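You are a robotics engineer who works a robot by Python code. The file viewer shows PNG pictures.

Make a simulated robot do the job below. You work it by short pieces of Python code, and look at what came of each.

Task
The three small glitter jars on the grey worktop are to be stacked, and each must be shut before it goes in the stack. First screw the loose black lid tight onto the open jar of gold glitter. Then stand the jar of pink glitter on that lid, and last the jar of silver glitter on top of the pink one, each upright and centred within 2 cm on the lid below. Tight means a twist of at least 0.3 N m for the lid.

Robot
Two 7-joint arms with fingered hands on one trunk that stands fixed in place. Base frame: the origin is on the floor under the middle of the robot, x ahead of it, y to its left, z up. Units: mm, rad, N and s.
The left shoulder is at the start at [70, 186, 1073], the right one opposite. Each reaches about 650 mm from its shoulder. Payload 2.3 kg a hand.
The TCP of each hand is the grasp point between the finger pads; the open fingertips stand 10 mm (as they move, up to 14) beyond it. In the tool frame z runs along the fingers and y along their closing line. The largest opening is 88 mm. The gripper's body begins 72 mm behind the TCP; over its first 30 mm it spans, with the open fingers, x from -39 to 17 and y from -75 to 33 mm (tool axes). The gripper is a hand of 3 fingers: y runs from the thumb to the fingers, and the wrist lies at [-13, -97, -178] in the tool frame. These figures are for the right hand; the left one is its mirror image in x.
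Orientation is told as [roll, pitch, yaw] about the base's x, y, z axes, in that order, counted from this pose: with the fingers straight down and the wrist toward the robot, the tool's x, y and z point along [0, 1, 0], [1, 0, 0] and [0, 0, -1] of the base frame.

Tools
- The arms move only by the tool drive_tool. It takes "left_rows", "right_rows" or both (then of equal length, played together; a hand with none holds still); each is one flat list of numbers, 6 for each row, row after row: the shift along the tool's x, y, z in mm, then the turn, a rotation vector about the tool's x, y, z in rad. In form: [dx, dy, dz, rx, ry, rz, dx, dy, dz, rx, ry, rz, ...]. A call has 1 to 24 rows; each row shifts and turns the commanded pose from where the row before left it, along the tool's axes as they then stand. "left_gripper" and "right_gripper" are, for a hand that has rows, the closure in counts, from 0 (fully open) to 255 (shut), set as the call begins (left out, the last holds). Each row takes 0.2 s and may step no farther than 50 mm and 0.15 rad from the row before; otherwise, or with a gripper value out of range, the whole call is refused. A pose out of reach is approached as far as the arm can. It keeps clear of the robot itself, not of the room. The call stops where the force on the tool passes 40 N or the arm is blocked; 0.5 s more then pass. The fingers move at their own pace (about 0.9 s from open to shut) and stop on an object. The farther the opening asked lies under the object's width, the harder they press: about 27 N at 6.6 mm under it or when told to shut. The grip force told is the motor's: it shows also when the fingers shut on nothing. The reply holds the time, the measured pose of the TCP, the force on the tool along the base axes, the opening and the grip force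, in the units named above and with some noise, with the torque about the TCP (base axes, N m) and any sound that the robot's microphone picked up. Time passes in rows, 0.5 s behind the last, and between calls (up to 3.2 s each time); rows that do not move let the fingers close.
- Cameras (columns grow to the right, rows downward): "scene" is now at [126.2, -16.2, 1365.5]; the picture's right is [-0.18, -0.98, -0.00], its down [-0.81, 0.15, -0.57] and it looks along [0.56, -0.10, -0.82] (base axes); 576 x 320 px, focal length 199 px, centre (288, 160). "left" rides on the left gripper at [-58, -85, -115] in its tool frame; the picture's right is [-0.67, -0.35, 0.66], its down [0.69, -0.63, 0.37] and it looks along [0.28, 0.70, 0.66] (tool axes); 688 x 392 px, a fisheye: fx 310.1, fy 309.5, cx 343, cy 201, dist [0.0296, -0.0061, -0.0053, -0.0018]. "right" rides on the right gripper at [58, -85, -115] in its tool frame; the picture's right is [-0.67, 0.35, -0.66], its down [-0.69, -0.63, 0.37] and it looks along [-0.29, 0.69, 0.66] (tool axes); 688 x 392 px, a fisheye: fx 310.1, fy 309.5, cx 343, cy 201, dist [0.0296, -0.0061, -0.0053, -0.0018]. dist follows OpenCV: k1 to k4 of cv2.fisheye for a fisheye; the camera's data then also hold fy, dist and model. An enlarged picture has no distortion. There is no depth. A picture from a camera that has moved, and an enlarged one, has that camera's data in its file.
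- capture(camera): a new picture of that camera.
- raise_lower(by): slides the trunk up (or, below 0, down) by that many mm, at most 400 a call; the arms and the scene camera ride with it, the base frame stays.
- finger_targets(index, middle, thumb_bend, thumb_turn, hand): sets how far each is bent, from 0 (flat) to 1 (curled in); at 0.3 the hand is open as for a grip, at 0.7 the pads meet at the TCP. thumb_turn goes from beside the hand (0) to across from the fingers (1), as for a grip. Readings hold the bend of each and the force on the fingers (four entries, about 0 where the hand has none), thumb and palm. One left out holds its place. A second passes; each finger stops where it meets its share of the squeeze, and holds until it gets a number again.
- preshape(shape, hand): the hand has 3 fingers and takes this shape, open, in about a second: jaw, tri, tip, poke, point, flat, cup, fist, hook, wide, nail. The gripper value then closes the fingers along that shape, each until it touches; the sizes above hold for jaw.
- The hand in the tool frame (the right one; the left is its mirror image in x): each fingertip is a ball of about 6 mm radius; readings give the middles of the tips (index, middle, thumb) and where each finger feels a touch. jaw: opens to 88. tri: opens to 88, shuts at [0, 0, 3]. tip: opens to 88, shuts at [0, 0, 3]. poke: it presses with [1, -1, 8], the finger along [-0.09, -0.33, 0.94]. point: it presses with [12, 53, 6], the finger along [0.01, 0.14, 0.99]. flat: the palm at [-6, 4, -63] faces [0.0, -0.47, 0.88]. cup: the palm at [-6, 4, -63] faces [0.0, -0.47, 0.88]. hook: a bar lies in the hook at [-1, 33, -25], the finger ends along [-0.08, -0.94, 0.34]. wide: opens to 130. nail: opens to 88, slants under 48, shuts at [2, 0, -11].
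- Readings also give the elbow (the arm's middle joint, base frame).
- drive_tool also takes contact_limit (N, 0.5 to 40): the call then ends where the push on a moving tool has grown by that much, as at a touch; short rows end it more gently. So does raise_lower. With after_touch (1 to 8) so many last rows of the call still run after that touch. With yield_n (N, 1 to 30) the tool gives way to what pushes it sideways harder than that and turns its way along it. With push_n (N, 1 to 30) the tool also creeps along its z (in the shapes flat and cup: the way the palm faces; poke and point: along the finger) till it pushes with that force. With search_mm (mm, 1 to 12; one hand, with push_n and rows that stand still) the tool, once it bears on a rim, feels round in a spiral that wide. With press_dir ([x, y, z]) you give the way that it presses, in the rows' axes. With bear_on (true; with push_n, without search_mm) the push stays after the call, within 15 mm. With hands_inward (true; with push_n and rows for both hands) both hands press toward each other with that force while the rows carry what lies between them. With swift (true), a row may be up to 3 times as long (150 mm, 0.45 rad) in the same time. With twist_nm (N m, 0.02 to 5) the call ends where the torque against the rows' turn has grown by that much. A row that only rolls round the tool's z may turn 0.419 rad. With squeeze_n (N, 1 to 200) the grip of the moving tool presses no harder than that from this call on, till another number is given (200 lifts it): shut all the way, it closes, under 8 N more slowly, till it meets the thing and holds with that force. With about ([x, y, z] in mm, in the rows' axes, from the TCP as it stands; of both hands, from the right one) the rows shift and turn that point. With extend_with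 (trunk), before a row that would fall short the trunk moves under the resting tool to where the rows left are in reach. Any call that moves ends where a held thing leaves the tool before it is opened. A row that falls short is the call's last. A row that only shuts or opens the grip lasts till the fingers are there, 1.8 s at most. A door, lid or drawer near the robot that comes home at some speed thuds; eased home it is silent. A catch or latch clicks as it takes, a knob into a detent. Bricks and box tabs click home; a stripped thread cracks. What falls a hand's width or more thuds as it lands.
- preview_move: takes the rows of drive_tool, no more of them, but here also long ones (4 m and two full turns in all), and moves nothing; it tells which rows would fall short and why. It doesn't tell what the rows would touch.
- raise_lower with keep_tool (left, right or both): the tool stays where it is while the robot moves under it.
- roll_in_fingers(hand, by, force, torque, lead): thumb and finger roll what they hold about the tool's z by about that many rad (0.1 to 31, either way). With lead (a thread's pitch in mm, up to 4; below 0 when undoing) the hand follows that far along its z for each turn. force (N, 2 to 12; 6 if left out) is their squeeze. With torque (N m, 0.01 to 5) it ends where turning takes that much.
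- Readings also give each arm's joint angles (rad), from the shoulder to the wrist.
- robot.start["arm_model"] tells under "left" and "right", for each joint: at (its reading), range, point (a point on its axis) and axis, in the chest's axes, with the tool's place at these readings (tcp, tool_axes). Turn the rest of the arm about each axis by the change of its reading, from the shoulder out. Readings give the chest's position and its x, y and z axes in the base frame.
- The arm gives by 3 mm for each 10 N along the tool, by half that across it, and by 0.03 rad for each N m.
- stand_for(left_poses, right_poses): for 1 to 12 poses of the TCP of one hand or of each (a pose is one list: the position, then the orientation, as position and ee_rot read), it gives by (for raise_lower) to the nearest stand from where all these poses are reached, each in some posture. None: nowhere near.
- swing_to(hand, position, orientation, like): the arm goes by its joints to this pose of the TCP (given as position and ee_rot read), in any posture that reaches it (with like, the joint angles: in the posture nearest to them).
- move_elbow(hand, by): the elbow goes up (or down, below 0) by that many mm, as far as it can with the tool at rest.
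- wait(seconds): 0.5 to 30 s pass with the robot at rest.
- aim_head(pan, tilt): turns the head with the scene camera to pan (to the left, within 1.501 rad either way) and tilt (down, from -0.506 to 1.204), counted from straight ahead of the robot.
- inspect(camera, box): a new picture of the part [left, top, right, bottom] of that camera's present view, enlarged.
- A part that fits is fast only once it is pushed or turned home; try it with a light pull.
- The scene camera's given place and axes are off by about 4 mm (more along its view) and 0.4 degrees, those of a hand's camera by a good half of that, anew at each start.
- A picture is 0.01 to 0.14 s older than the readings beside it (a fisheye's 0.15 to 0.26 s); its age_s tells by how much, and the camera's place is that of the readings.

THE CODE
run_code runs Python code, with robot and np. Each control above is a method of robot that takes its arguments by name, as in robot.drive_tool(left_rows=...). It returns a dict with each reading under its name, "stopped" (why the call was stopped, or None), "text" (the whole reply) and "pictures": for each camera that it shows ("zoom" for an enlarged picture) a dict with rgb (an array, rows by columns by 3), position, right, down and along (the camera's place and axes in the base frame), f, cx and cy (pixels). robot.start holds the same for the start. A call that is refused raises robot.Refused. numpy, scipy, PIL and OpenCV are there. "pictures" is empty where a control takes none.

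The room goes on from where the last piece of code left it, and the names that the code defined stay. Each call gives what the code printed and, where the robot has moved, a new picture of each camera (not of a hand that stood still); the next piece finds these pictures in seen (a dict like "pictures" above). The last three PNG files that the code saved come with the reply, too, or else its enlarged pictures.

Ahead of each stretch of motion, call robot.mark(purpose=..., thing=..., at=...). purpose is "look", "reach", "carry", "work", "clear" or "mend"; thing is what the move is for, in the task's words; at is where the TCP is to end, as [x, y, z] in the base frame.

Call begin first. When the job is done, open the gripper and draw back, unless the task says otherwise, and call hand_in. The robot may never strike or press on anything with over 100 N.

Request:
begin()

```text
The code runs in /workdir/runs/start0.
t: 0.0
left_position: [393.8, 21.2, 1100.4]
left_ee_rot: [0.0, 0.001, 0.001]
left_ft_force: [-0.2, 0.0, 0.0]
left_torque: [-0.03, 0.0, 0.0]
left_finger_gap: 87.5
left_grip_force: 0.0
left_shape: jaw
left_bend: [0.3, 0.3, 0.3, 0.97]
left_finger forces: [0.1, 0.1, 0.1, 0.1, 0.0, 0.1]
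left_fingertips: [[-5.2, 49.4, 1.3], [9.8, 49.9, 2.8], [-0.3, -49.2, 0.9]]
left_joint angles: [2.784, 0.171, 0.953, 1.623, 2.171, 1.112, -2.012]
left_elbow: [162.9, 205.1, 1284.7]
right_position: [337.0, -306.0, 1146.5]
right_ee_rot: [0.003, 0.002, 0.001]
right_ft_force: [0.4, -0.2, 0.0]
right_torque: [0.01, 0.01, 0.0]
right_finger_gap: 87.4
right_grip_force: 0.1
right_shape: jaw
right_bend: [0.3, 0.3, 0.3, 0.97]
right_finger forces: [0.0, 0.0, 0.0, 0.0, 0.0, 0.1]
right_fingertips: [[5.3, 49.2, 1.1], [-8.3, 50.4, 2.6], [-0.2, -49.2, 0.5]]
right_joint angles: [2.969, 1.166, 1.038, 1.677, -1.279, -1.709, 0.456]
right_elbow: [95.9, -386.1, 1177.5]
trunk travel left (down, up): [-631.0, 209.0]
chest position: [3.2, -2.1, 1074.2]
chest axes: [[1.0, -0.0002, -0.0033], [0.0002, 1.0, 0.0023], [0.0033, -0.0023, 1.0]]
head pan, tilt: [-0.178, 0.958]
at 0 s; pictures: scene, right, left
```

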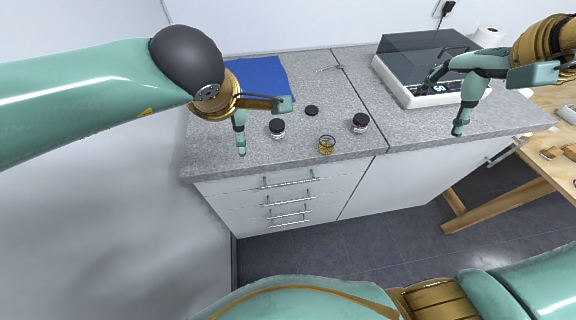

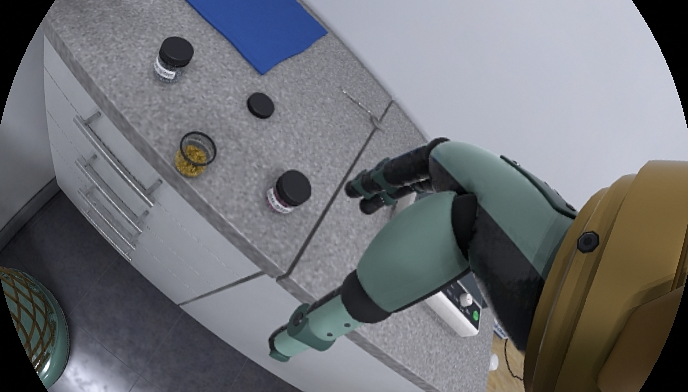

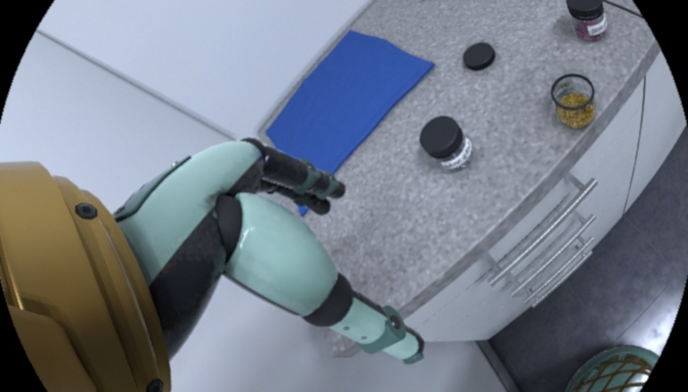

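```python
import pickle, json
from PIL import Image
print({k:(v if k not in('pictures','text') else '..') for k,v in robot.start.items()})
for c,p in robot.start['pictures'].items():
    print(c,{k:v for k,v in p.items() if k!='rgb'})
z=robot.inspect(camera='scene',box=[250,85,390,165])
print(z['text'])
print({k:v for k,v in z['pictures']['zoom'].items() if k!='rgb'}, z['pictures']['zoom']['rgb'].shape)
Zs=z['pictures']['zoom']
```

```text
{'stopped': None, 'text': '..', 't': 0.0, 'left_position': [393.8, 21.2, 1100.4], 'left_ee_rot': [0.0, 0.001, 0.001], 'left_ft_force': [-0.2, 0.0, 0.0], 'left_torque': [-0.03, 0.0, 0.0], 'left_finger_gap': 87.5, 'left_grip_force': 0.0, 'left_shape': 'jaw', 'left_bend': [0.3, 0.3, 0.3, 0.97], 'left_finger forces': [0.1, 0.1, 0.1, 0.1, 0.0, 0.1], 'left_fingertips': [[-5.2, 49.4, 1.3], [9.8, 49.9, 2.8], [-0.3, -49.2, 0.9]], 'left_joint angles': [2.784, 0.171, 0.953, 1.623, 2.171, 1.112, -2.012], 'left_elbow': [162.9, 205.1, 1284.7], 'right_position': [337.0, -306.0, 1146.5], 'right_ee_rot': [0.003, 0.002, 0.001], 'right_ft_force': [0.4, -0.2, 0.0], 'right_torque': [0.01, 0.01, 0.0], 'right_finger_gap': 87.4, 'right_grip_force': 0.1, 'right_shape': 'jaw', 'right_bend': [0.3, 0.3, 0.3, 0.97], 'right_finger forces': [0.0, 0.0, 0.0, 0.0, 0.0, 0.1], 'right_fingertips': [[5.3, 49.2, 1.1], [-8.3, 50.4, 2.6], [-0.2, -49.2, 0.5]], 'right_joint angles': [2.969, 1.166, 1.038, 1.677, -1.279, -1.709, 0.456], 'right_elbow': [95.9, -386.1, 1177.5], 'trunk travel left (down, up)': [-631.0, 209.0], 'chest position': [3.2, -2.1, 1074.2], 'chest axes': [[1.0, -0.0002, -0.0033], [0.0002, 1.0, 0.0023], [0.0033, -0.0023, 1.0]], 'head pan, tilt': [-0.178, 0.958], 'pictures': '..', 'arm_model': {'left': {'at': [2.78467, 0.17052, 0.95243, 1.62333, 2.17032, 1.11143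, -2.01184], 'range': [[-1.15192, 2.96706], [-0.40143, 2.56563], [-2.56563, 2.56563], [0.03491, 2.51327], [-2.86234, 2.86234], [-2.00713, 2.00713], [-3.00197, 3.00197]], 'point': [[66.5, 134.7, -0.4], [66.5, 188.4, -0.5], [89.9, 200.2, 62.9], [158.2, 209.2, 209.3], [205.5, 157.4, 222.6], [287.8, 40.9, 205.7], [321.1, 40.7, 161.9]], 'axis': [[0.0, -1.0, 0.0023], [-0.9381, 0.0008, 0.3463], [-0.3413, -0.1718, -0.9241], [0.7303, 0.5704, -0.3758], [-0.5729, 0.8111, 0.1177], [0.7192, 0.4287, 0.5468], [-0.6063, 0.0029, 0.7952]], 'slides': [False, False, False, False, False, False, False], 'tcp': [385.7, 27.6, 28.4], 'tool_axes': [[0.0002, 1.0, -0.0035], [1.0, -0.0001, 0.0056], [0.0056, -0.0035, -1.0]]}, 'right': {'at': [2.96828, 1.16518, 1.03777, 1.67761, -1.2795, -1.7092, 0.45501], 'range': [[-1.15192, 2.96706], [-0.40143, 2.56563], [-2.56563, 2.56563], [0.03491, 2.51327], [-2.86234, 2.86234], [-2.00713, 2.00713], [-3.00197, 3.00197]], 'point': [[66.5, -129.7, 0.2], [66.5, -183.5, 0.4], [71.1, -246.5, 27.2], [96.4, -385.6, 105.8], [141.7, -376.3, 160.2], [231.3, -313.4, 253.2], [264.6, -313.6, 209.4]], 'axis': [[0.0, -1.0, 0.0023], [0.9856, -0.0004, -0.1693], [0.0668, -0.918, 0.391], [-0.7697, 0.2019, 0.6056], [0.6241, 0.4373, 0.6474], [0.3495, -0.8974, 0.2693], [0.606, -0.0027, -0.7955]], 'slides': [False, False, False, False, False, False, False], 'tcp': [329.1, -301.3, 75.8], 'tool_axes': [[0.0001, 1.0, -0.0033], [1.0, -0.0001, 0.0052], [0.0052, -0.0033, -1.0]]}}}
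scene {'position': array([ 126.2,  -16.2, 1365.5]), 'right': array([-0.1781, -0.984 , -0.0017]), 'down': array([-0.8072,  0.1471, -0.5716]), 'along': array([ 0.5628, -0.1005, -0.8205]), 'f': 198.8, 'cx': 288.0, 'cy': 160.0, 'age_s': 0.12}
right {'position': array([ 251.4, -248.6, 1261.5]), 'right': array([ 0.3488, -0.6708,  0.6545]), 'down': array([-0.6301, -0.6848, -0.3661]), 'along': array([ 0.6938, -0.2847, -0.6615]), 'f': 310.1, 'cx': 343.0, 'cy': 201.0, 'fy': 309.5, 'dist': array([ 0.0296, -0.0061, -0.0053, -0.0018]), 'model': 'fisheye', 'age_s': 0.178}
left {'position': array([ 308.4,  -36. , 1215. ]), 'right': array([-0.3492, -0.6698, -0.6554]), 'down': array([-0.6298,  0.6856, -0.3651]), 'along': array([ 0.6939,  0.2852, -0.6611]), 'f': 310.1, 'cx': 343.0, 'cy': 201.0, 'fy': 309.5, 'dist': array([ 0.0296, -0.0061, -0.0053, -0.0018]), 'model': 'fisheye', 'age_s': 0.238}
4.00 times; it has an f, cx and cy of its own
{'position': array([ 126.2,  -16.2, 1365.5]), 'right': array([-0.1781, -0.984 , -0.0017]), 'down': array([-0.8072,  0.1471, -0.5716]), 'along': array([ 0.5628, -0.1005, -0.8205]), 'f': 795.2, 'cx': 160.0, 'cy': 300.0, 'age_s': 0.12} (320, 576, 3)
at 0 s; pictures: 002_zoom.png
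```

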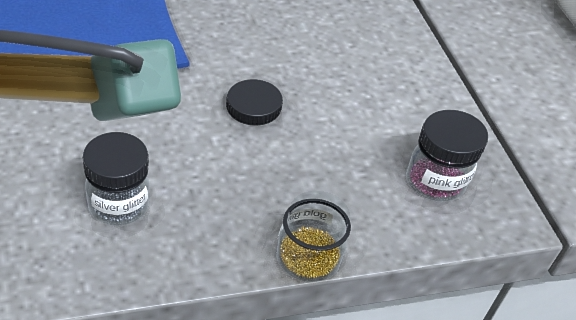

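```python
Z={}
def zoom(cam,box,name):
    z=robot.inspect(camera=cam,box=box)['pictures']['zoom']
    Z[name]=z
    print(name,{k:v for k,v in z.items() if k!='rgb'}, z['rgb'].shape)
    return z
zoom('right',[140,20,330,230],'r0')
zoom('left',[405,0,625,185],'l0')
zoom('scene',[265,100,375,162],'s0')
```

```text
r0 {'position': array([ 251.4, -248.6, 1261.5]), 'right': array([ 0.3488, -0.6708,  0.6545]), 'down': array([-0.6301, -0.6848, -0.3661]), 'along': array([ 0.6938, -0.2847, -0.6615]), 'f': 774.2, 'cx': 698.2, 'cy': 603.8, 'age_s': 0.178} (688, 688, 3)
l0 {'position': array([ 308.4,  -36. , 1215. ]), 'right': array([-0.3492, -0.6698, -0.6554]), 'down': array([-0.6298,  0.6856, -0.3651]), 'along': array([ 0.6939,  0.2852, -0.6611]), 'f': 489.2, 'cx': -99.1, 'cy': 637.7, 'age_s': 0.238} (688, 688, 3)
s0 {'position': array([ 126.2,  -16.2, 1365.5]), 'right': array([-0.1781, -0.984 , -0.0017]), 'down': array([-0.8072,  0.1471, -0.5716]), 'along': array([ 0.5628, -0.1005, -0.8205]), 'f': 1026.1, 'cx': 122.8, 'cy': 309.7, 'age_s': 0.12} (320, 576, 3)
at 0 s; pictures: 003_zoom.png, 004_zoom.png, 005_zoom.png
```

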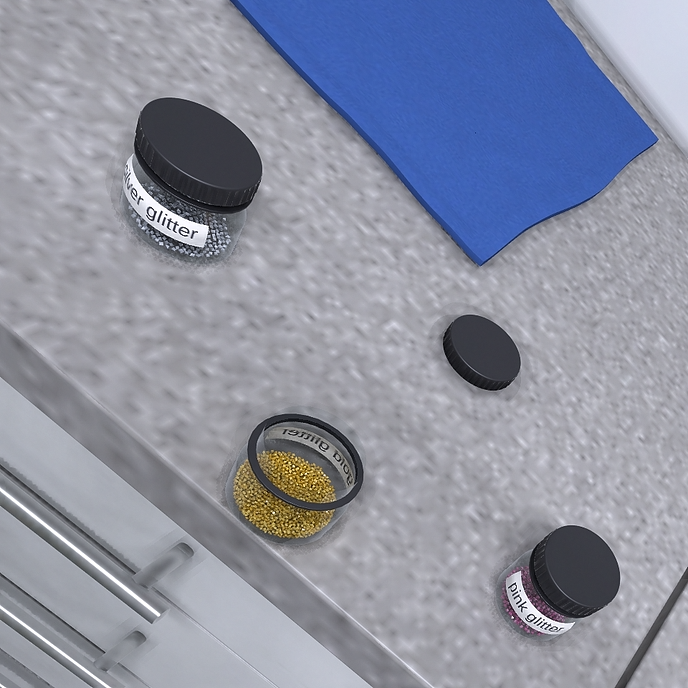

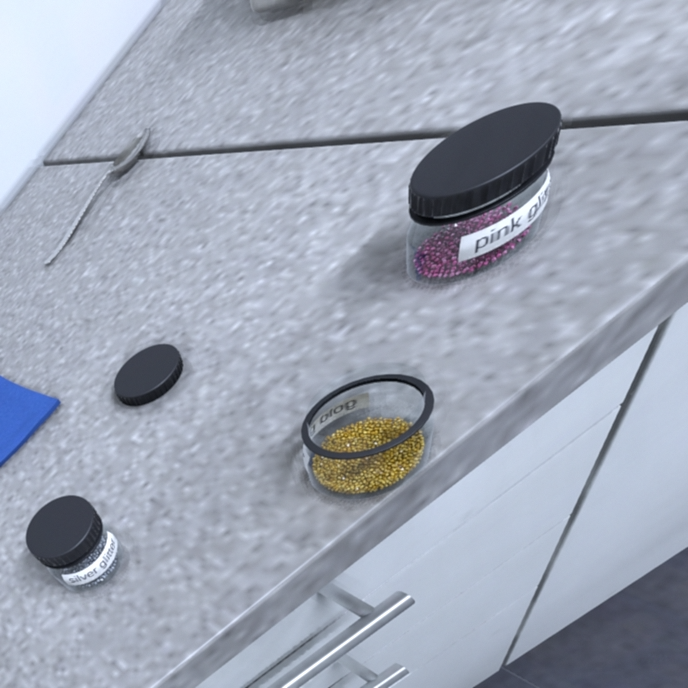

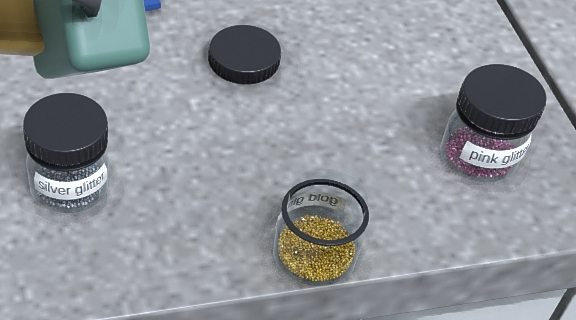

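```python
import cv2
from scipy.optimize import least_squares
def ray(p,u,v):
    if p.get('model')=='fisheye':
        K=np.array([[p['f'],0,p['cx']],[0,p['fy'],p['cy']],[0,0,1.]])
        x,y=cv2.fisheye.undistortPoints(np.array([[[u,v]]],float),K,np.array(p['dist'],float))[0,0]
    else:
        x,y=(u-p['cx'])/p['f'],(v-p['cy'])/p['f']
    d=x*np.array(p['right'])+y*np.array(p['down'])+np.array(p['along'])
    return np.array(p['position'],float),d/np.linalg.norm(d)
def proj(p,X):
    X=np.atleast_2d(X)-np.array(p['position'])
    c=np.stack([X@p['right'],X@p['down'],X@p['along']],1)
    if p.get('model')=='fisheye':
        r=np.hypot(c[:,0],c[:,1]); th=np.arctan2(r,c[:,2]); k=p['dist']
        td=th*(1+k[0]*th**2+k[1]*th**4+k[2]*th**6+k[3]*th**8)
        return np.stack([p['cx']+p['f']*td*c[:,0]/r,p['cy']+p['fy']*td*c[:,1]/r],1)
    return np.stack([p['cx']+p['f']*c[:,0]/c[:,2],p['cy']+p['f']*c[:,1]/c[:,2]],1)
def tri(obs):
    A=np.zeros((3,3));b=np.zeros(3);R=[]
    for p,u,v in obs:
        o,d=ray(p,u,v);M=np.eye(3)-np.outer(d,d);A+=M;b+=M@o;R.append((o,M))
    X=np.linalg.solve(A,b)
    return X,[round(float(np.linalg.norm(M@(X-o))),1) for o,M in R]
def onz(p,u,v,z):
    o,d=ray(p,u,v);return o+d*(z-o[2])/d[2]
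P={'silver':[(65,122),(199,143),(61,525)],'lid':[(244.5,47),(485,347),(148,371)],'pink':[(502,92),(581,566),(486,150)],'gold':[(325,212),(305,461),(368,415)]}
for n,pp in P.items():
    obs=[(Z[k],*q) for k,q in zip(['s0','r0','l0'],pp)]
    X,e=tri(obs);print(n,X.round(1),e, tri(obs[1:]))
print('cloth corner',tri([(Z['r0'],481,265),(Z['l0'],60,401),(Z['s0'],161,6)]))
for k in ['s0','r0','l0']:
    Image.fromarray(Z[k]['rgb']).resize((Z[k]['rgb'].shape[1]*2,Z[k]['rgb'].shape[0]*2),Image.LANCZOS).save(f'z_{k}.png')
```

```text
silver [534.7 -60.7 966.1] [6.1, 3.4, 4.3] (array([530.81511642, -64.18545957, 973.52146147]), [1.0, 1.0])
lid [ 622.9 -188.6  924.4] [6.4, 4.2, 3.4] (array([ 620.37412956, -190.20815366,  929.83853037]), [1.7, 1.7])
pink [ 513.6 -305.8  967. ] [6.8, 3.5, 3.6] (array([ 513.1149155 , -306.99755396,  971.21058538]), [0.6, 0.6])
gold [ 458.5 -187.7  952.3] [6.3, 3.4, 3.9] (array([ 457.50876695, -188.95032942,  958.38986445]), [0.8, 0.8])
cloth corner (array([ 685.34735749, -146.04718805,  915.31613863]), [4.2, 3.5, 7.1])
at 0 s; pictures: z_s0.png, z_r0.png, z_l0.png
```

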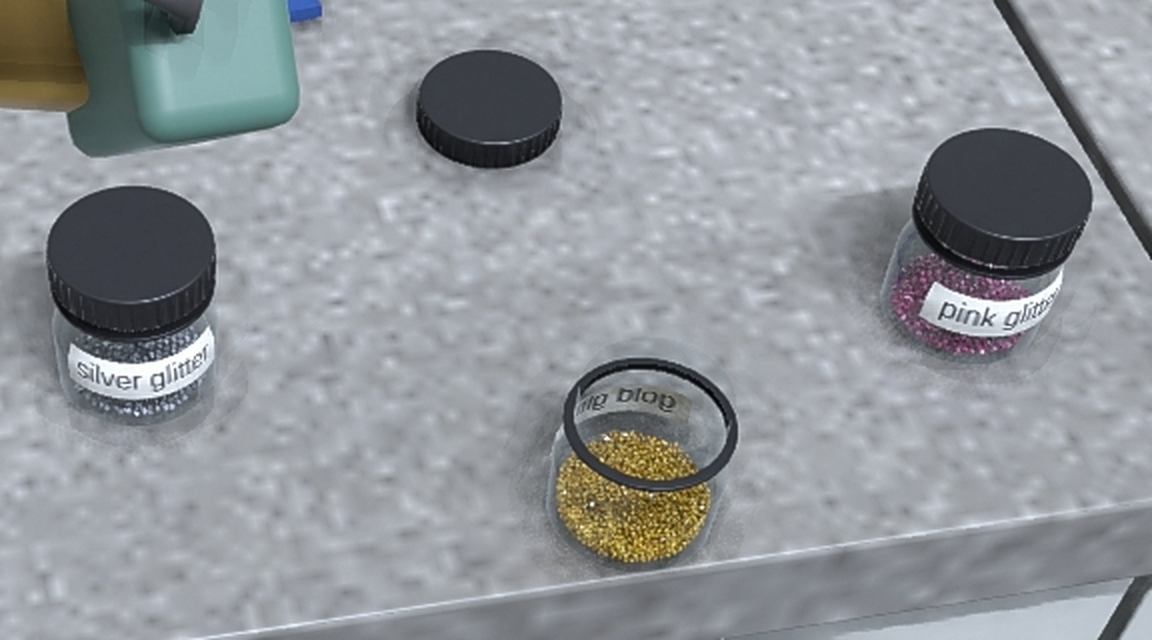

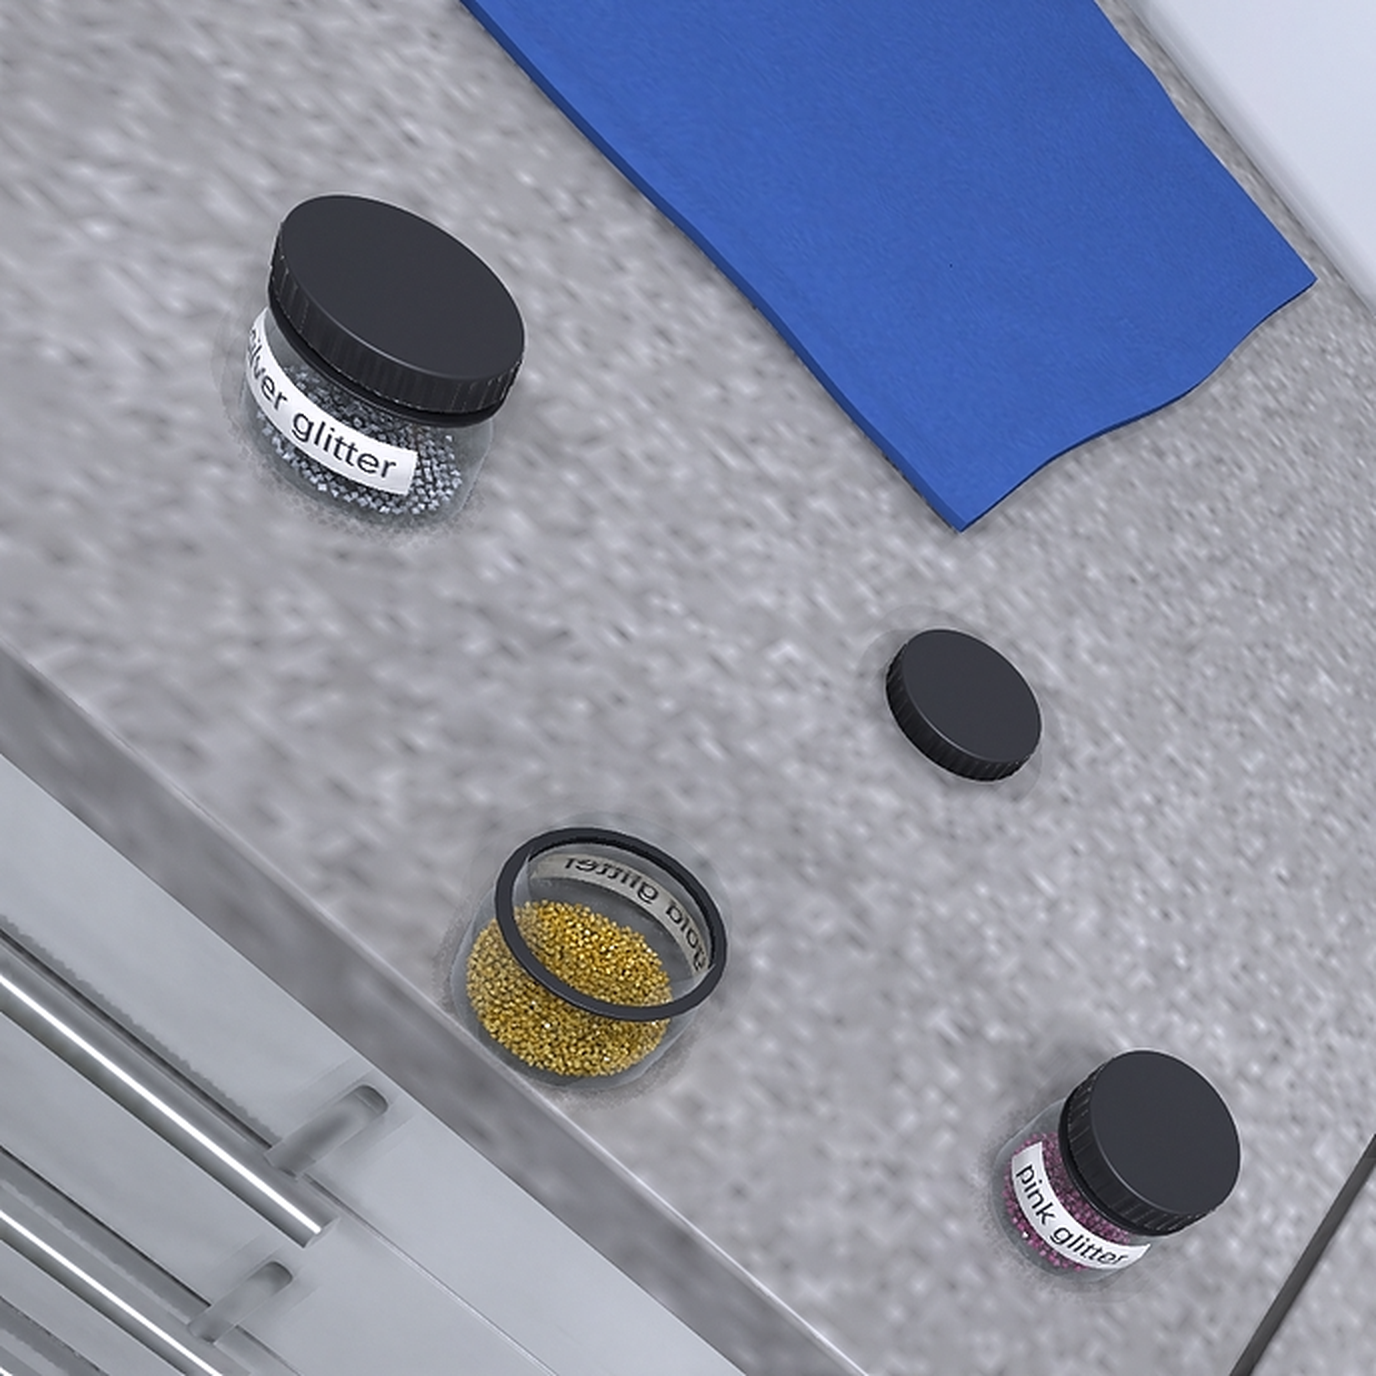

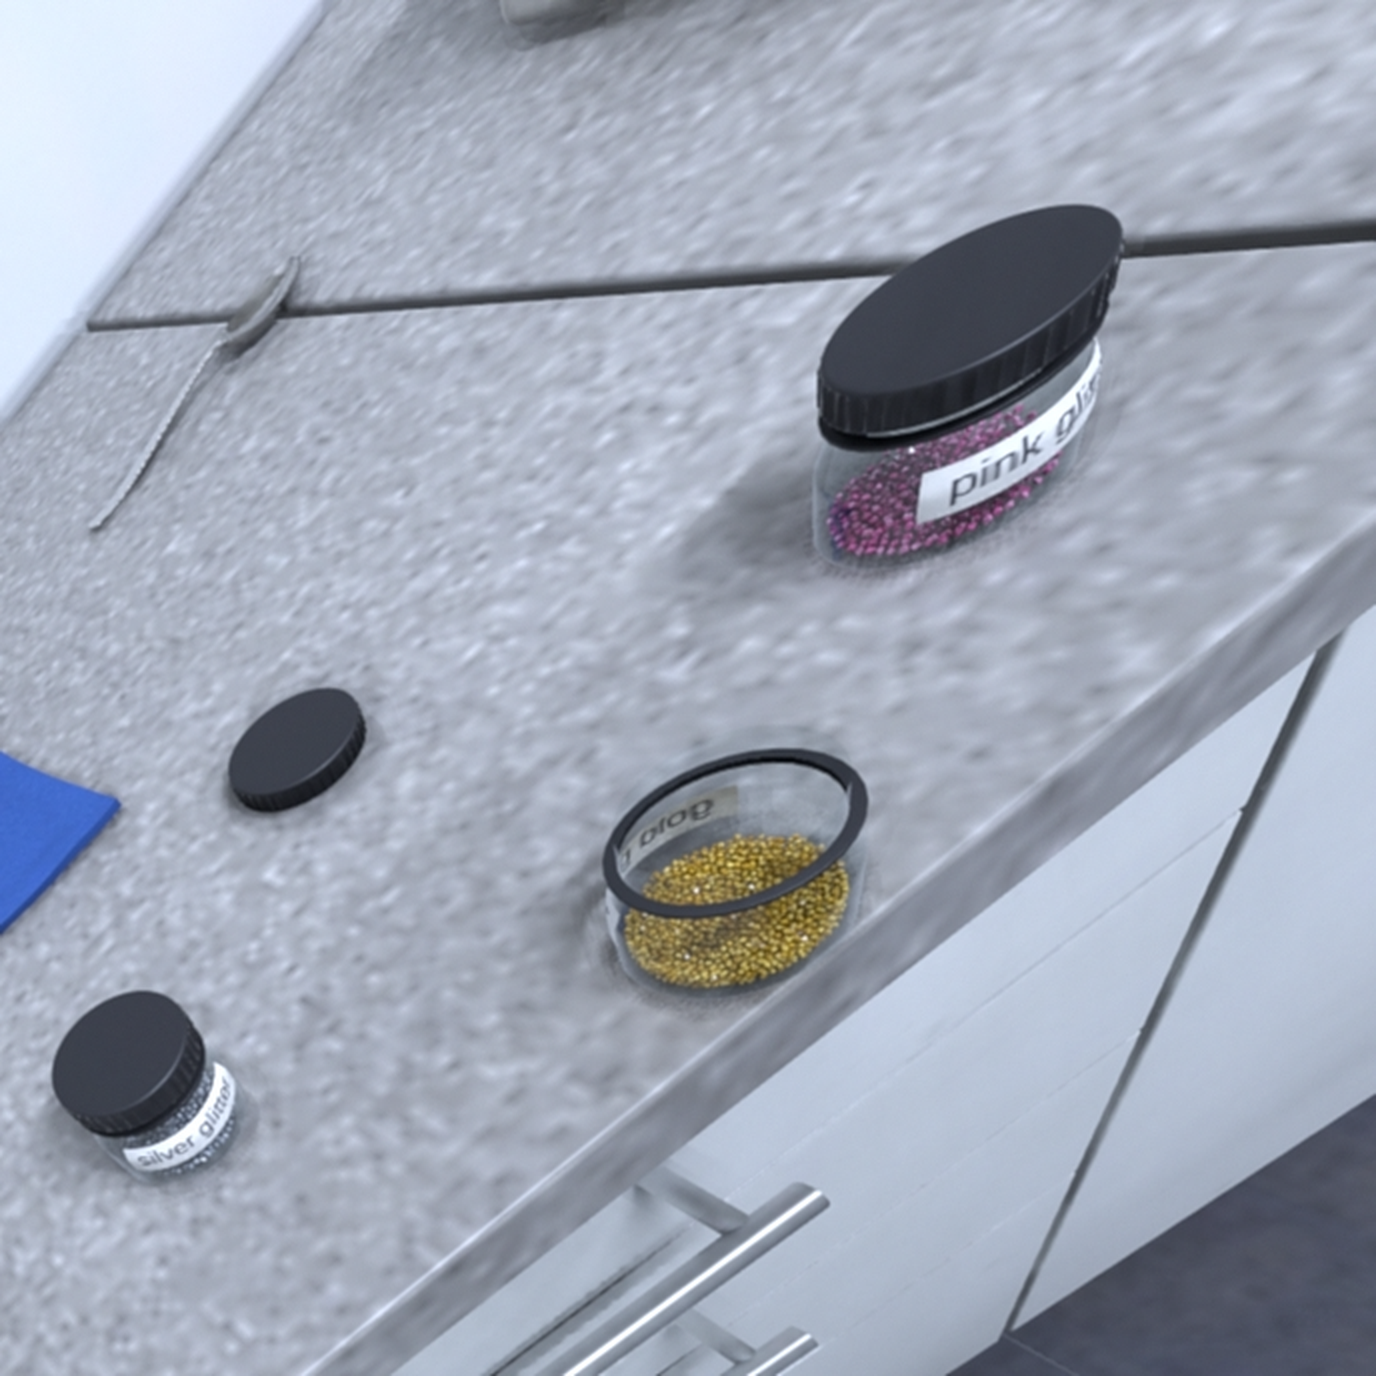

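```python
zoom('right',[165,120,230,185],'rg')
zoom('left',[535,60,610,135],'lg')
zoom('scene',[300,126,356,158],'sg')
```

```text
rg {'position': array([ 251.4, -248.6, 1261.5]), 'right': array([ 0.3488, -0.6708,  0.6545]), 'down': array([-0.6301, -0.6848, -0.3661]), 'along': array([ 0.6938, -0.2847, -0.6615]), 'f': 2499.9, 'cx': 1638.3, 'cy': 785.0, 'age_s': 0.178} (688, 688, 3)
lg {'position': array([ 308.4,  -36. , 1215. ]), 'right': array([-0.3492, -0.6698, -0.6554]), 'down': array([-0.6298,  0.6856, -0.3651]), 'along': array([ 0.6939,  0.2852, -0.6611]), 'f': 1269.5, 'cx': -908.2, 'cy': 922.4, 'age_s': 0.238} (688, 688, 3)
sg {'position': array([ 126.2,  -16.2, 1365.5]), 'right': array([-0.1781, -0.984 , -0.0017]), 'down': array([-0.8072,  0.1471, -0.5716]), 'along': array([ 0.5628, -0.1005, -0.8205]), 'f': 1988.0, 'cx': -112.0, 'cy': 340.0, 'age_s': 0.12} (320, 576, 3)
at 0 s; pictures: 006_zoom.png, 007_zoom.png, 008_zoom.png
```

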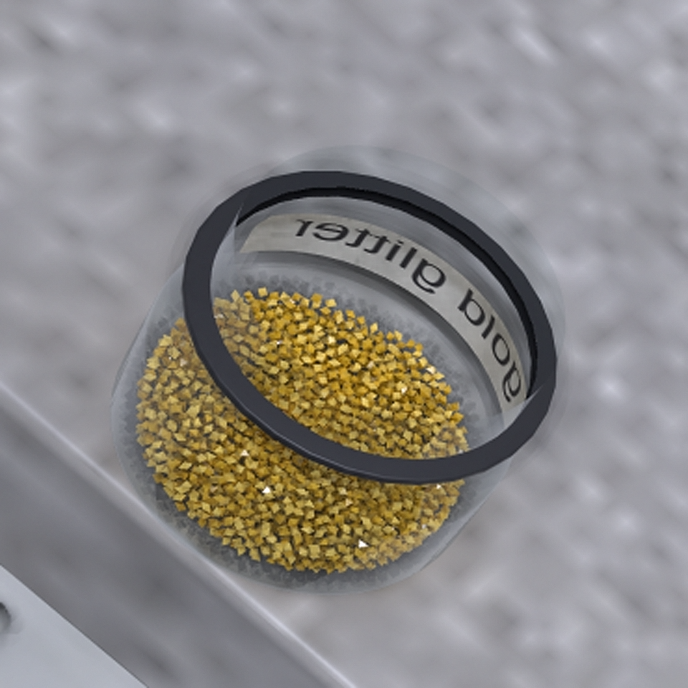

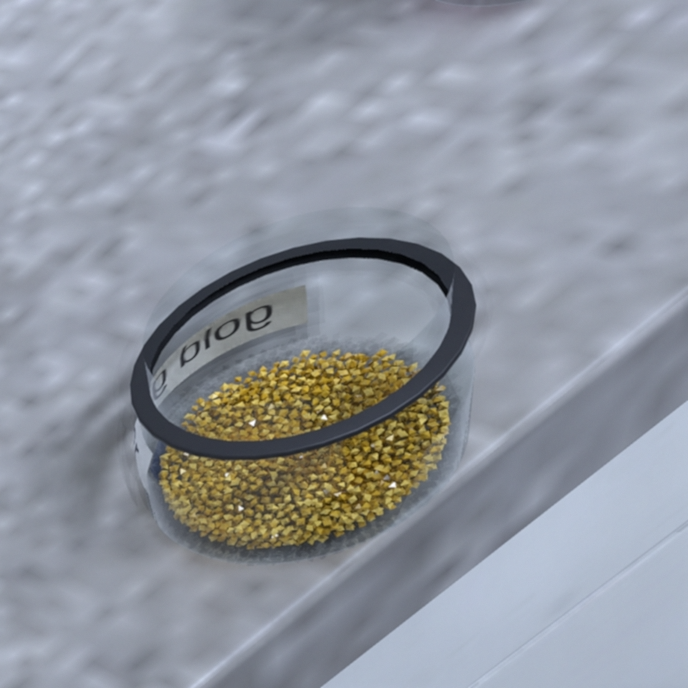

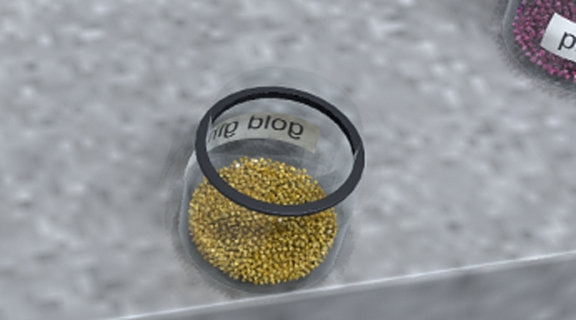

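```python
import io,contextlib
from scipy.spatial.transform import Rotation as Rot
from scipy import ndimage as ndi
def zq(cam,box):
    return robot.inspect(camera=cam,box=[int(round(b)) for b in box])['pictures']['zoom']
def zat(cam,pic,X,half):
    u,v=proj(pic,X)[0]
    H,W=pic['rgb'].shape[:2]
    hx=half*(1.8 if cam=='scene' else 1)
    return zq(cam,[max(0,u-hx),max(0,v-half),min(W,u+hx),min(H,v+half)])
S0=robot.start['pictures']
C0={'silver':[532,-63,958],'lid':[621,-189,922],'pink':[513,-306,958],'gold':[458,-188,948]}
V={}
for n,X in C0.items():
    for cam,h in [('scene',22),('right',40),('left',40)]:
        V[n,cam]=zat(cam,S0[cam],np.array(X,float),h)
def dark_contour(p,X,thr=95):
    g=p['rgb'].astype(float).max(2)
    g=cv2.GaussianBlur(g,(0,0),1.0)
    m=(g<thr).astype(np.uint8)
    m=cv2.morphologyEx(m,cv2.MORPH_OPEN,np.ones((5,5),np.uint8))
    lab,nl=ndi.label(m)
    u,v=proj(p,X)[0]
    best=max(range(1,nl+1),key=lambda i:(lab==i).sum()/(1+np.hypot(*(np.array(ndi.center_of_mass(lab==i))[::-1]-[u,v]))/50))
    c=max(cv2.findContours((lab==best).astype(np.uint8),cv2.RETR_EXTERNAL,cv2.CHAIN_APPROX_NONE)[0],key=len)[:,0,:].astype(float)
    return c
Cn={}
tiles=[]
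for n,X in C0.items():
    row=[]
    for cam in ['scene','right','left']:
        p=V[n,cam];c=dark_contour(p,np.array(X,float)+[0,0,5]);Cn[n,cam]=c
        im=p['rgb'].copy()
        for q in c.astype(int): cv2.circle(im,tuple(int(a) for a in q),1,(255,0,0),-1)
        row.append(cv2.resize(im,(int(im.shape[1]*340/im.shape[0]),340),interpolation=cv2.INTER_AREA))
    r=np.hstack(row); tiles.append(r)
W=max(t.shape[1] for t in tiles)
Image.fromarray(np.vstack([np.pad(t,((0,0),(0,W-t.shape[1]),(0,0))) for t in tiles])).save('cont.png')
```

```text
at 0 s; pictures: cont.png
```

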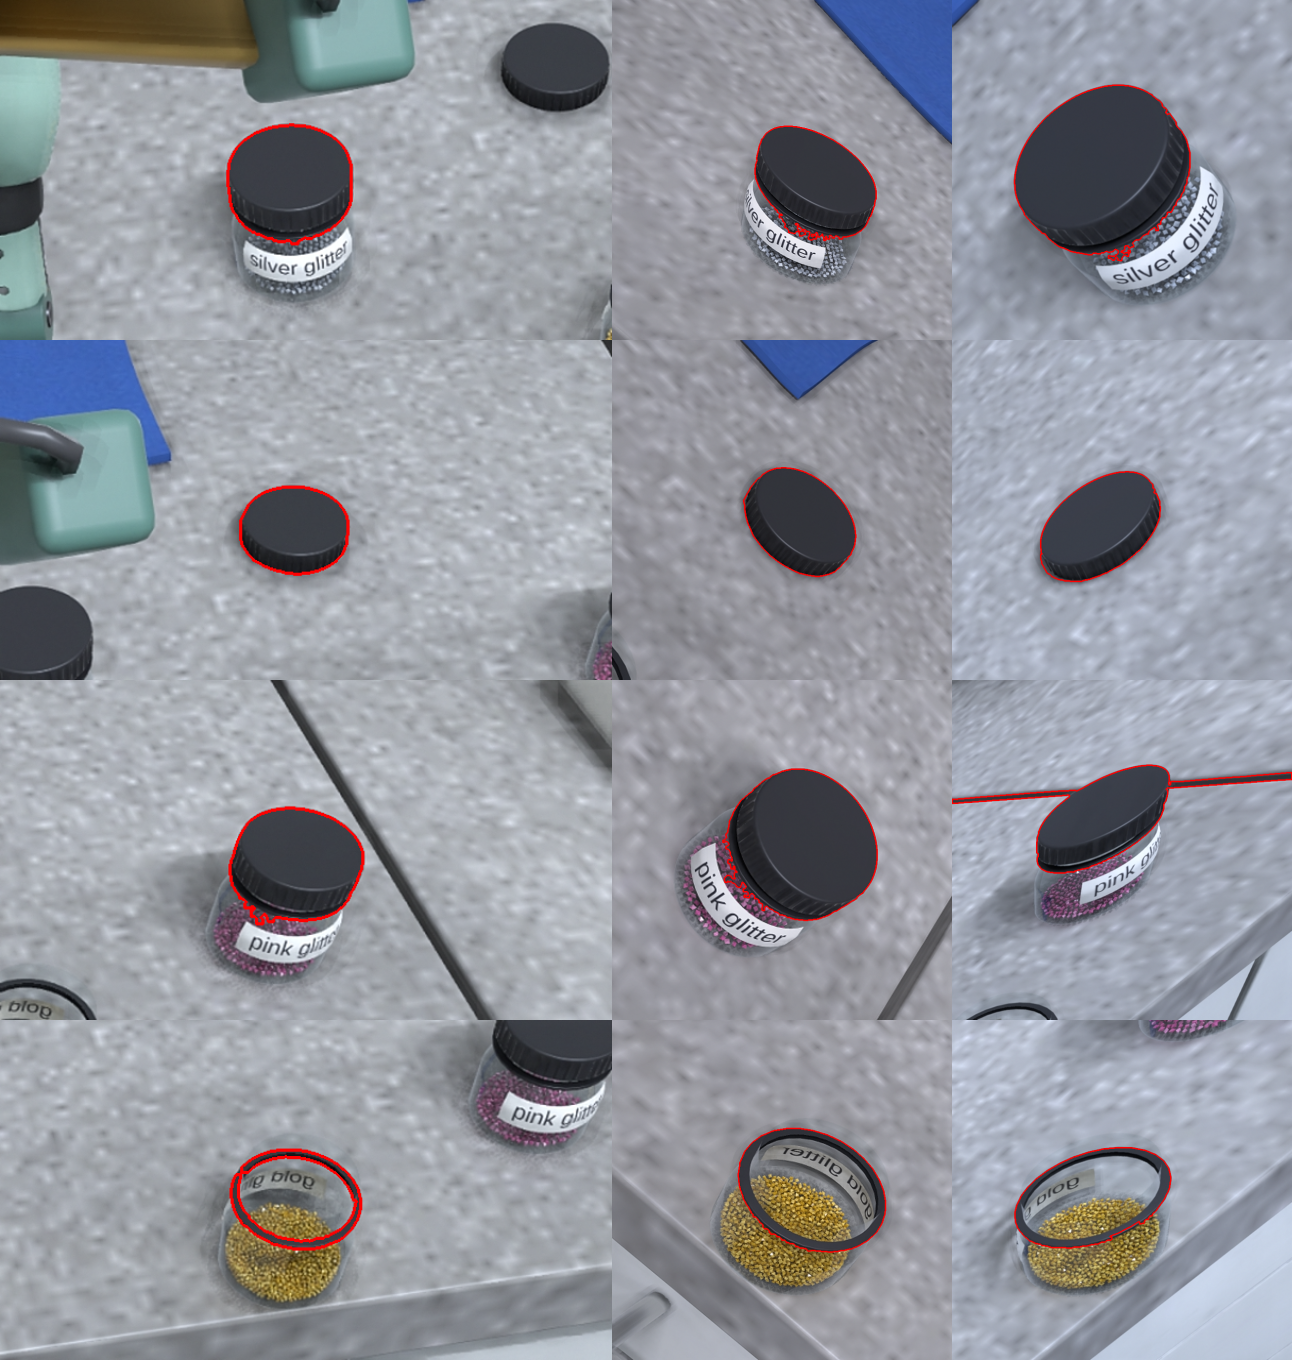

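```python
def rays(p,c):
    if p.get('model')=='fisheye':
        K=np.array([[p['f'],0,p['cx']],[0,p['fy'],p['cy']],[0,0,1.]])
        xy=cv2.fisheye.undistortPoints(c[:,None,:].astype(float),K,np.array(p['dist'],float))[:,0]
    else: xy=(c-[p['cx'],p['cy']])/p['f']
    d=xy[:,:1]*p['right']+xy[:,1:]*p['down']+p['along']
    return np.array(p['position'],float),d/np.linalg.norm(d,axis=1)[:,None]
def cylres(o,d,xy,zb,zt,R):
    a=o[:2]+d[:,:2]*((zt-o[2])/d[:,2])[:,None]; b=o[:2]+d[:,:2]*((zb-o[2])/d[:,2])[:,None]
    ab=b-a;t=np.clip(((xy-a)*ab).sum(1)/np.maximum((ab*ab).sum(1),1e-9),0,1)
    return np.linalg.norm(a+ab*t[:,None]-xy,axis=1)-R
D={}
for (n,cam),c in Cn.items():
    if n=='gold':
        h=cv2.convexHull(c.astype(np.float32))
        c=np.array([q for q in c if cv2.pointPolygonTest(h,tuple(map(float,q)),True)<1.5])
    c=c[np.linspace(0,len(c)-1,120).astype(int)]
    D[n,cam]=rays(V[n,cam],c)
cams=['scene','right','left']
def unpack(x):
    return dict(z0=x[0],R=x[1],H=x[2],Rr=x[3],zr=x[4],tr=x[5],zt=x[6],xy={n:x[7+2*i:9+2*i] for i,n in enumerate(C0)},cam={c:x[15+6*i:21+6*i] for i,c in enumerate(cams)})
def res(x):
    m=unpack(x);out=[]
    for (n,cam),(o,d) in D.items():
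        e=m['cam'][cam];o=o+e[:3];d=Rot.from_rotvec(e[3:]*np.pi/180).apply(d)
        xy=m['xy'][n]
        ring=cylres(o,d,xy,m['zr']-m['tr'],m['zr'],m['Rr'])
        if n=='lid': r=cylres(o,d,xy,m['z0'],m['z0']+m['H'],m['R'])
        elif n=='gold': r=ring
        else: r=np.minimum(ring,cylres(o,d,xy,m['zt']-m['H'],m['zt'],m['R']))
        r=r/0.3
        out.append(np.sign(r)*np.sqrt(np.log1p(r*r))*0.5)
    for c in cams:
        s=1 if c=='scene' else 0.55
        out.append(m['cam'][c][:3]/(3*s));out.append(m['cam'][c][3:]/(0.3*s))
    return np.concatenate(out)
x0=np.r_[915,23,13,23,957,2,971,531,-64,620,-190,513,-307,457.5,-189,np.zeros(18)]
sol=least_squares(res,x0)
M=unpack(sol.x);print(sol.cost);
for k,v in M.items(): print(k, {a:b.round(2) for a,b in v.items()} if isinstance(v,dict) else round(v,2))
print(np.sqrt(np.diag(np.linalg.inv(sol.jac.T@sol.jac)))[:15].round(1))
```

```text
198.45995153918406
z0 919.08
R 22.74
H 9.55
Rr 22.66
zr 956.35
tr 0.89
zt 970.01
xy {'silver': array([533.59, -62.01]), 'lid': array([ 620.78, -189.03]), 'pink': array([ 513.44, -306.2 ]), 'gold': array([ 458.32, -188.1 ])}
cam {'scene': array([ 3.38, -2.87,  1.15, -0.28, -0.35, -0.14]), 'right': array([-0.62,  0.85, -1.33,  0.01,  0.1 ,  0.17]), 'left': array([-0.4 ,  0.02,  0.99,  0.22,  0.04, -0.12])}
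[3.2 0.2 0.2 0.2 2.8 0.2 2.7 2.7 1.4 3.5 1.5 2.6 2.  2.1 1.3]
at 0 s; pictures: none, as the robot has not moved
```

```python
def camfix(p,cam):
    e=M['cam'][cam];Rm=Rot.from_rotvec(e[3:]*np.pi/180);q=dict(p)
    q['position']=np.array(p['position'])+e[:3]
    for k in('right','down','along'): q[k]=Rm.apply(p[k])
    return q
def circ(xy,z,R,n=120):
    a=np.linspace(0,2*np.pi,n);return np.c_[xy[0]+R*np.cos(a),xy[1]+R*np.sin(a),np.full(n,z)]
def draw(p,cs,scale=1):
    im=cv2.resize(p['rgb'],None,fx=scale,fy=scale,interpolation=cv2.INTER_CUBIC)
    for c,col in cs:
        q=(proj(p,c)+0.5)*scale-0.5
        cv2.polylines(im,[(q*16).astype(np.int32)],False,col,1,cv2.LINE_AA,4)
    return im
ims=[]
for n in ['lid','pink','gold','silver']:
    cam='right' if n!='silver' else 'left'
    p=camfix(V[n,cam],cam);xy=M['xy'][n]
    if n=='lid': cs=[(circ(xy,M['z0'],M['R']),(0,255,0)),(circ(xy,M['z0']+M['H'],M['R']),(255,0,0))]
    else: cs=[(circ(xy,M['z0'],M['R']),(0,255,0)),(circ(xy,M['zt'],M['R']),(255,0,0)),(circ(xy,M['zt']-M['H'],M['R']),(255,255,0)),(circ(xy,M['zr'],M['Rr']),(0,255,255))]
    ims.append(draw(p,cs))
Image.fromarray(np.vstack([np.hstack(ims[:2]),np.hstack(ims[2:])])).save('fit.png')
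# front edge
for cam,k,pts in [('right','r0',[(0,325),(220,503),(430,686)]),('left','l0',[(155,686),(430,463),(686,260)]),('scene','s0',[(105,318),(330,285),(575,250)])]:
    print(cam,[onz(camfix(Z[k],cam),*q,M['z0']).round(0)[:2].tolist() for q in pts])
for pose in ([621,-189,926,0,0,0],[621,-189,926,0,-0.05,0],[621,-189,926,0,-0.1,0],[621,-189,926,0,0,0.13]):
    print(pose,robot.stand_for(right_poses=[pose]))
```

```text
right [[434.0, -75.0], [438.0, -174.0], [436.0, -293.0]]
left [[437.0, -34.0], [437.0, -199.0], [435.0, -308.0]]
scene [[437.0, -67.0], [437.0, -191.0], [436.0, -333.0]]
[621, -189, 926, 0, 0, 0] {'stopped': None, 'text': 'by: None', 'by': None, 'pictures': {}}
[621, -189, 926, 0, -0.05, 0] {'stopped': None, 'text': 'by: None', 'by': None, 'pictures': {}}
[621, -189, 926, 0, -0.1, 0] {'stopped': None, 'text': 'by: None', 'by': None, 'pictures': {}}
[621, -189, 926, 0, 0, 0.13] {'stopped': None, 'text': 'by: None', 'by': None, 'pictures': {}}
at 0 s; pictures: scene, fit.png
```

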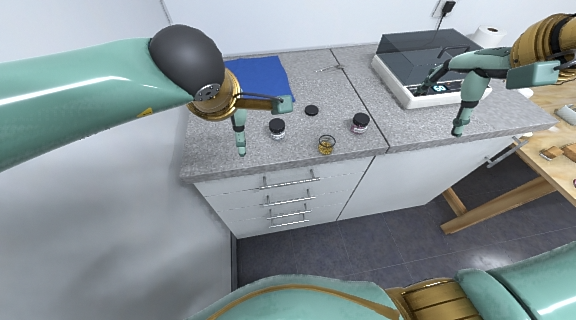

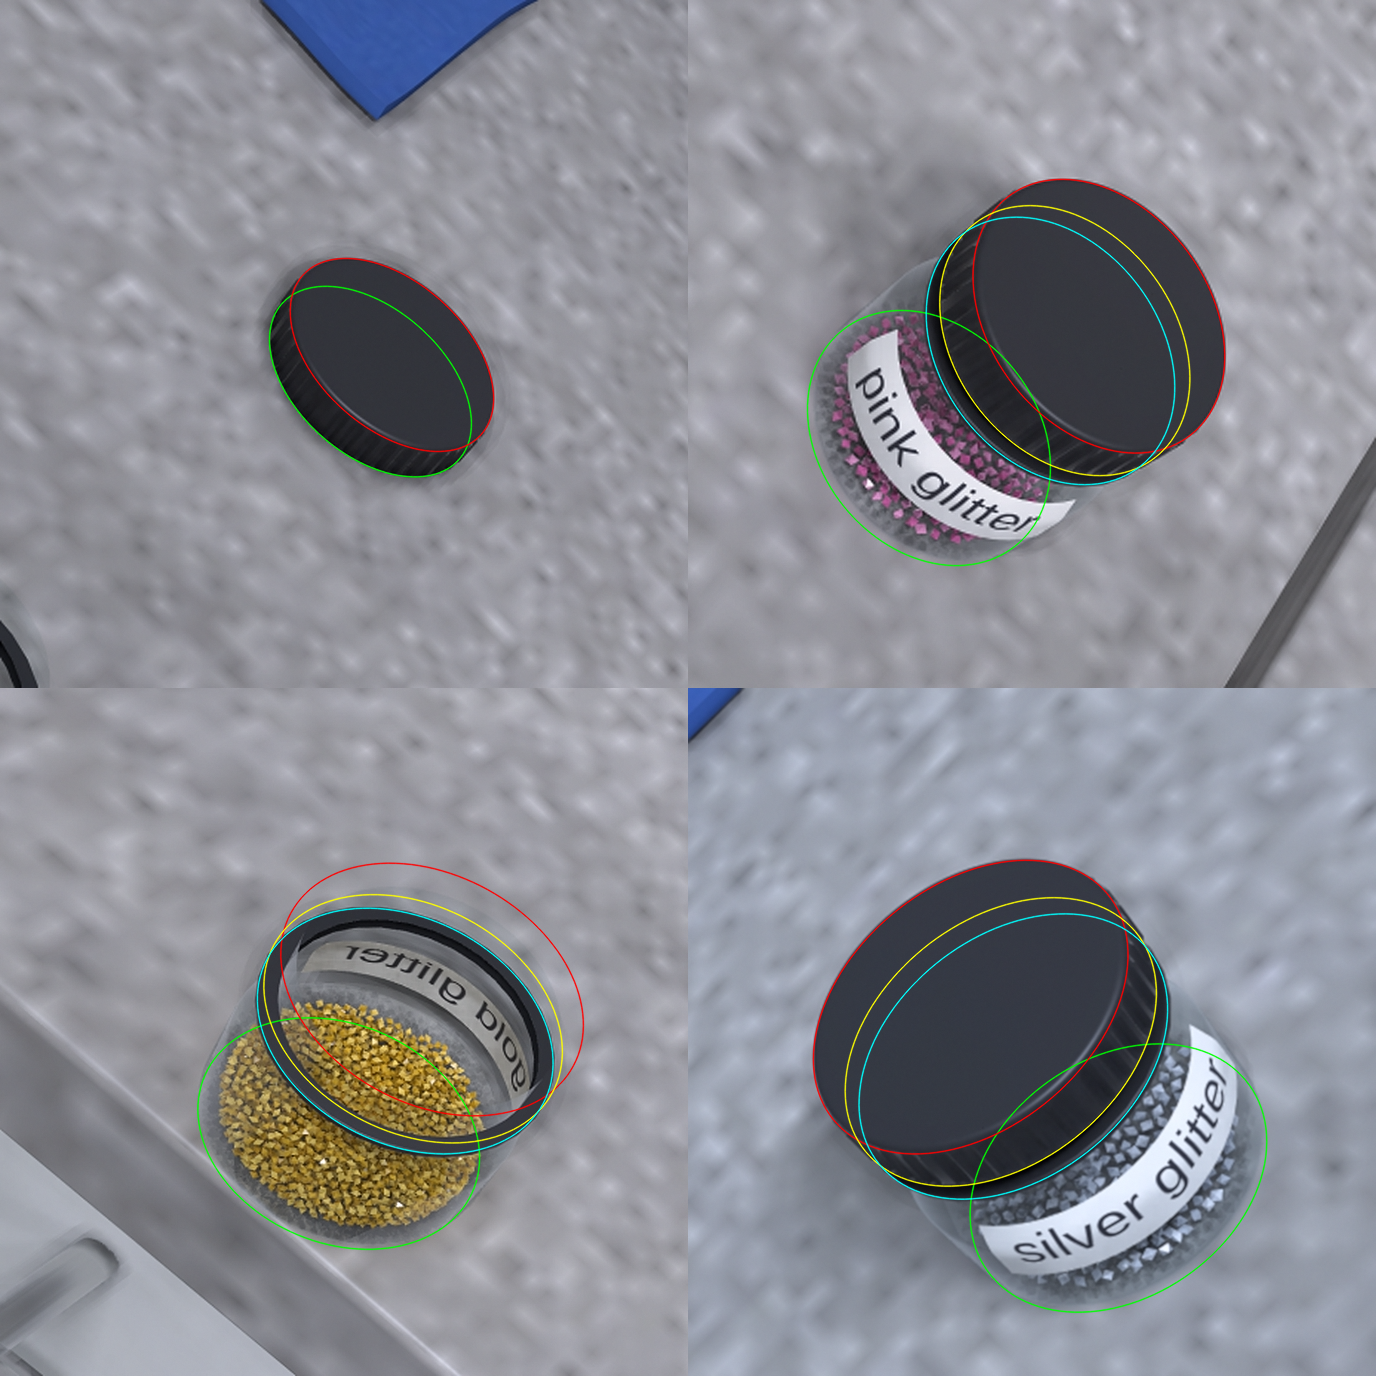

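```python
R0=np.array([[0,1,0],[1,0,0],[0,0,-1.]]).T
def Rof(e): return Rot.from_euler('xyz',e).as_matrix()@R0
def eof(Rm): return Rot.from_matrix(Rm@R0.T).as_euler('xyz')
AM=robot.start['arm_model']
def fk(h,q,chest=np.array([3.2,-2.1,1074.2]),CA=np.array(robot.start['chest axes']).T,allp=False):
    m=AM[h];Rm=np.eye(3);t=np.zeros(3);pts=[]
    for i in range(7):
        a=np.array(m['axis'][i]);a/=np.linalg.norm(a);p=np.array(m['point'][i])
        pts.append(Rm@p+t)
        r=Rot.from_rotvec(a*(q[i]-m['at'][i])).as_matrix()
        t=t+Rm@(p-r@p);Rm=Rm@r
    P=CA@(Rm@m['tcp']+t)+chest;O=CA@Rm@np.array(m['tool_axes']).T
    if allp: return P,O,np.array([CA@p+chest for p in pts])
    return P,O
for h in('left','right'):
    P_,O_,pts=fk(h,robot.start[h+'_joint angles'],allp=True);print(P_.round(1),robot.start[h+'_position'],eof(O_).round(3),pts[3].round(1))
    for e in (0.035,0.1,0.2,0.3,0.4,0.5,0.6):
        q=np.array(AM[h]['at']);q[3]=e;pts=fk(h,q,allp=True)[2];print(e,np.linalg.norm(pts[5]-pts[1]).round(1),end='; ')
    print()
for pit in (-0.1,-0.15,-0.2,-0.25,-0.3,-0.35,-0.4):
    print(pit,robot.stand_for(right_poses=[[621,-189,926,0,pit,0]])['text'])
for x in (610,600,595,590,580,570,560):
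    print(x,robot.stand_for(right_poses=[[x,-189,926,0,0,0]])['text'])
```

```text
[ 388.9   25.3 1101.3] [393.8, 21.2, 1100.4] [-0.002 -0.001 -0.   ] [ 162.3  206.7 1283.4]
0.035 440.7; 0.1 441.7; 0.2 442.4; 0.3 441.9; 0.4 440.4; 0.5 437.7; 0.6 434.0; 
[ 332.4 -303.7 1148.4] [337.0, -306.0, 1146.5] [ 0.001 -0.003 -0.001] [  99.8 -388.1 1178.7]
0.035 440.7; 0.1 441.7; 0.2 442.3; 0.3 441.9; 0.4 440.3; 0.5 437.7; 0.6 433.9; 
-0.1 by: None
-0.15 by: None
-0.2 by: None
-0.25 by: 0.0
-0.3 by: 0.0
-0.35 by: 0.0
-0.4 by: 0.0
610 by: None
600 by: None
595 by: None
590 by: None
580 by: 0.0
570 by: 0.0
560 by: 0.0
at 0 s; pictures: scene
```

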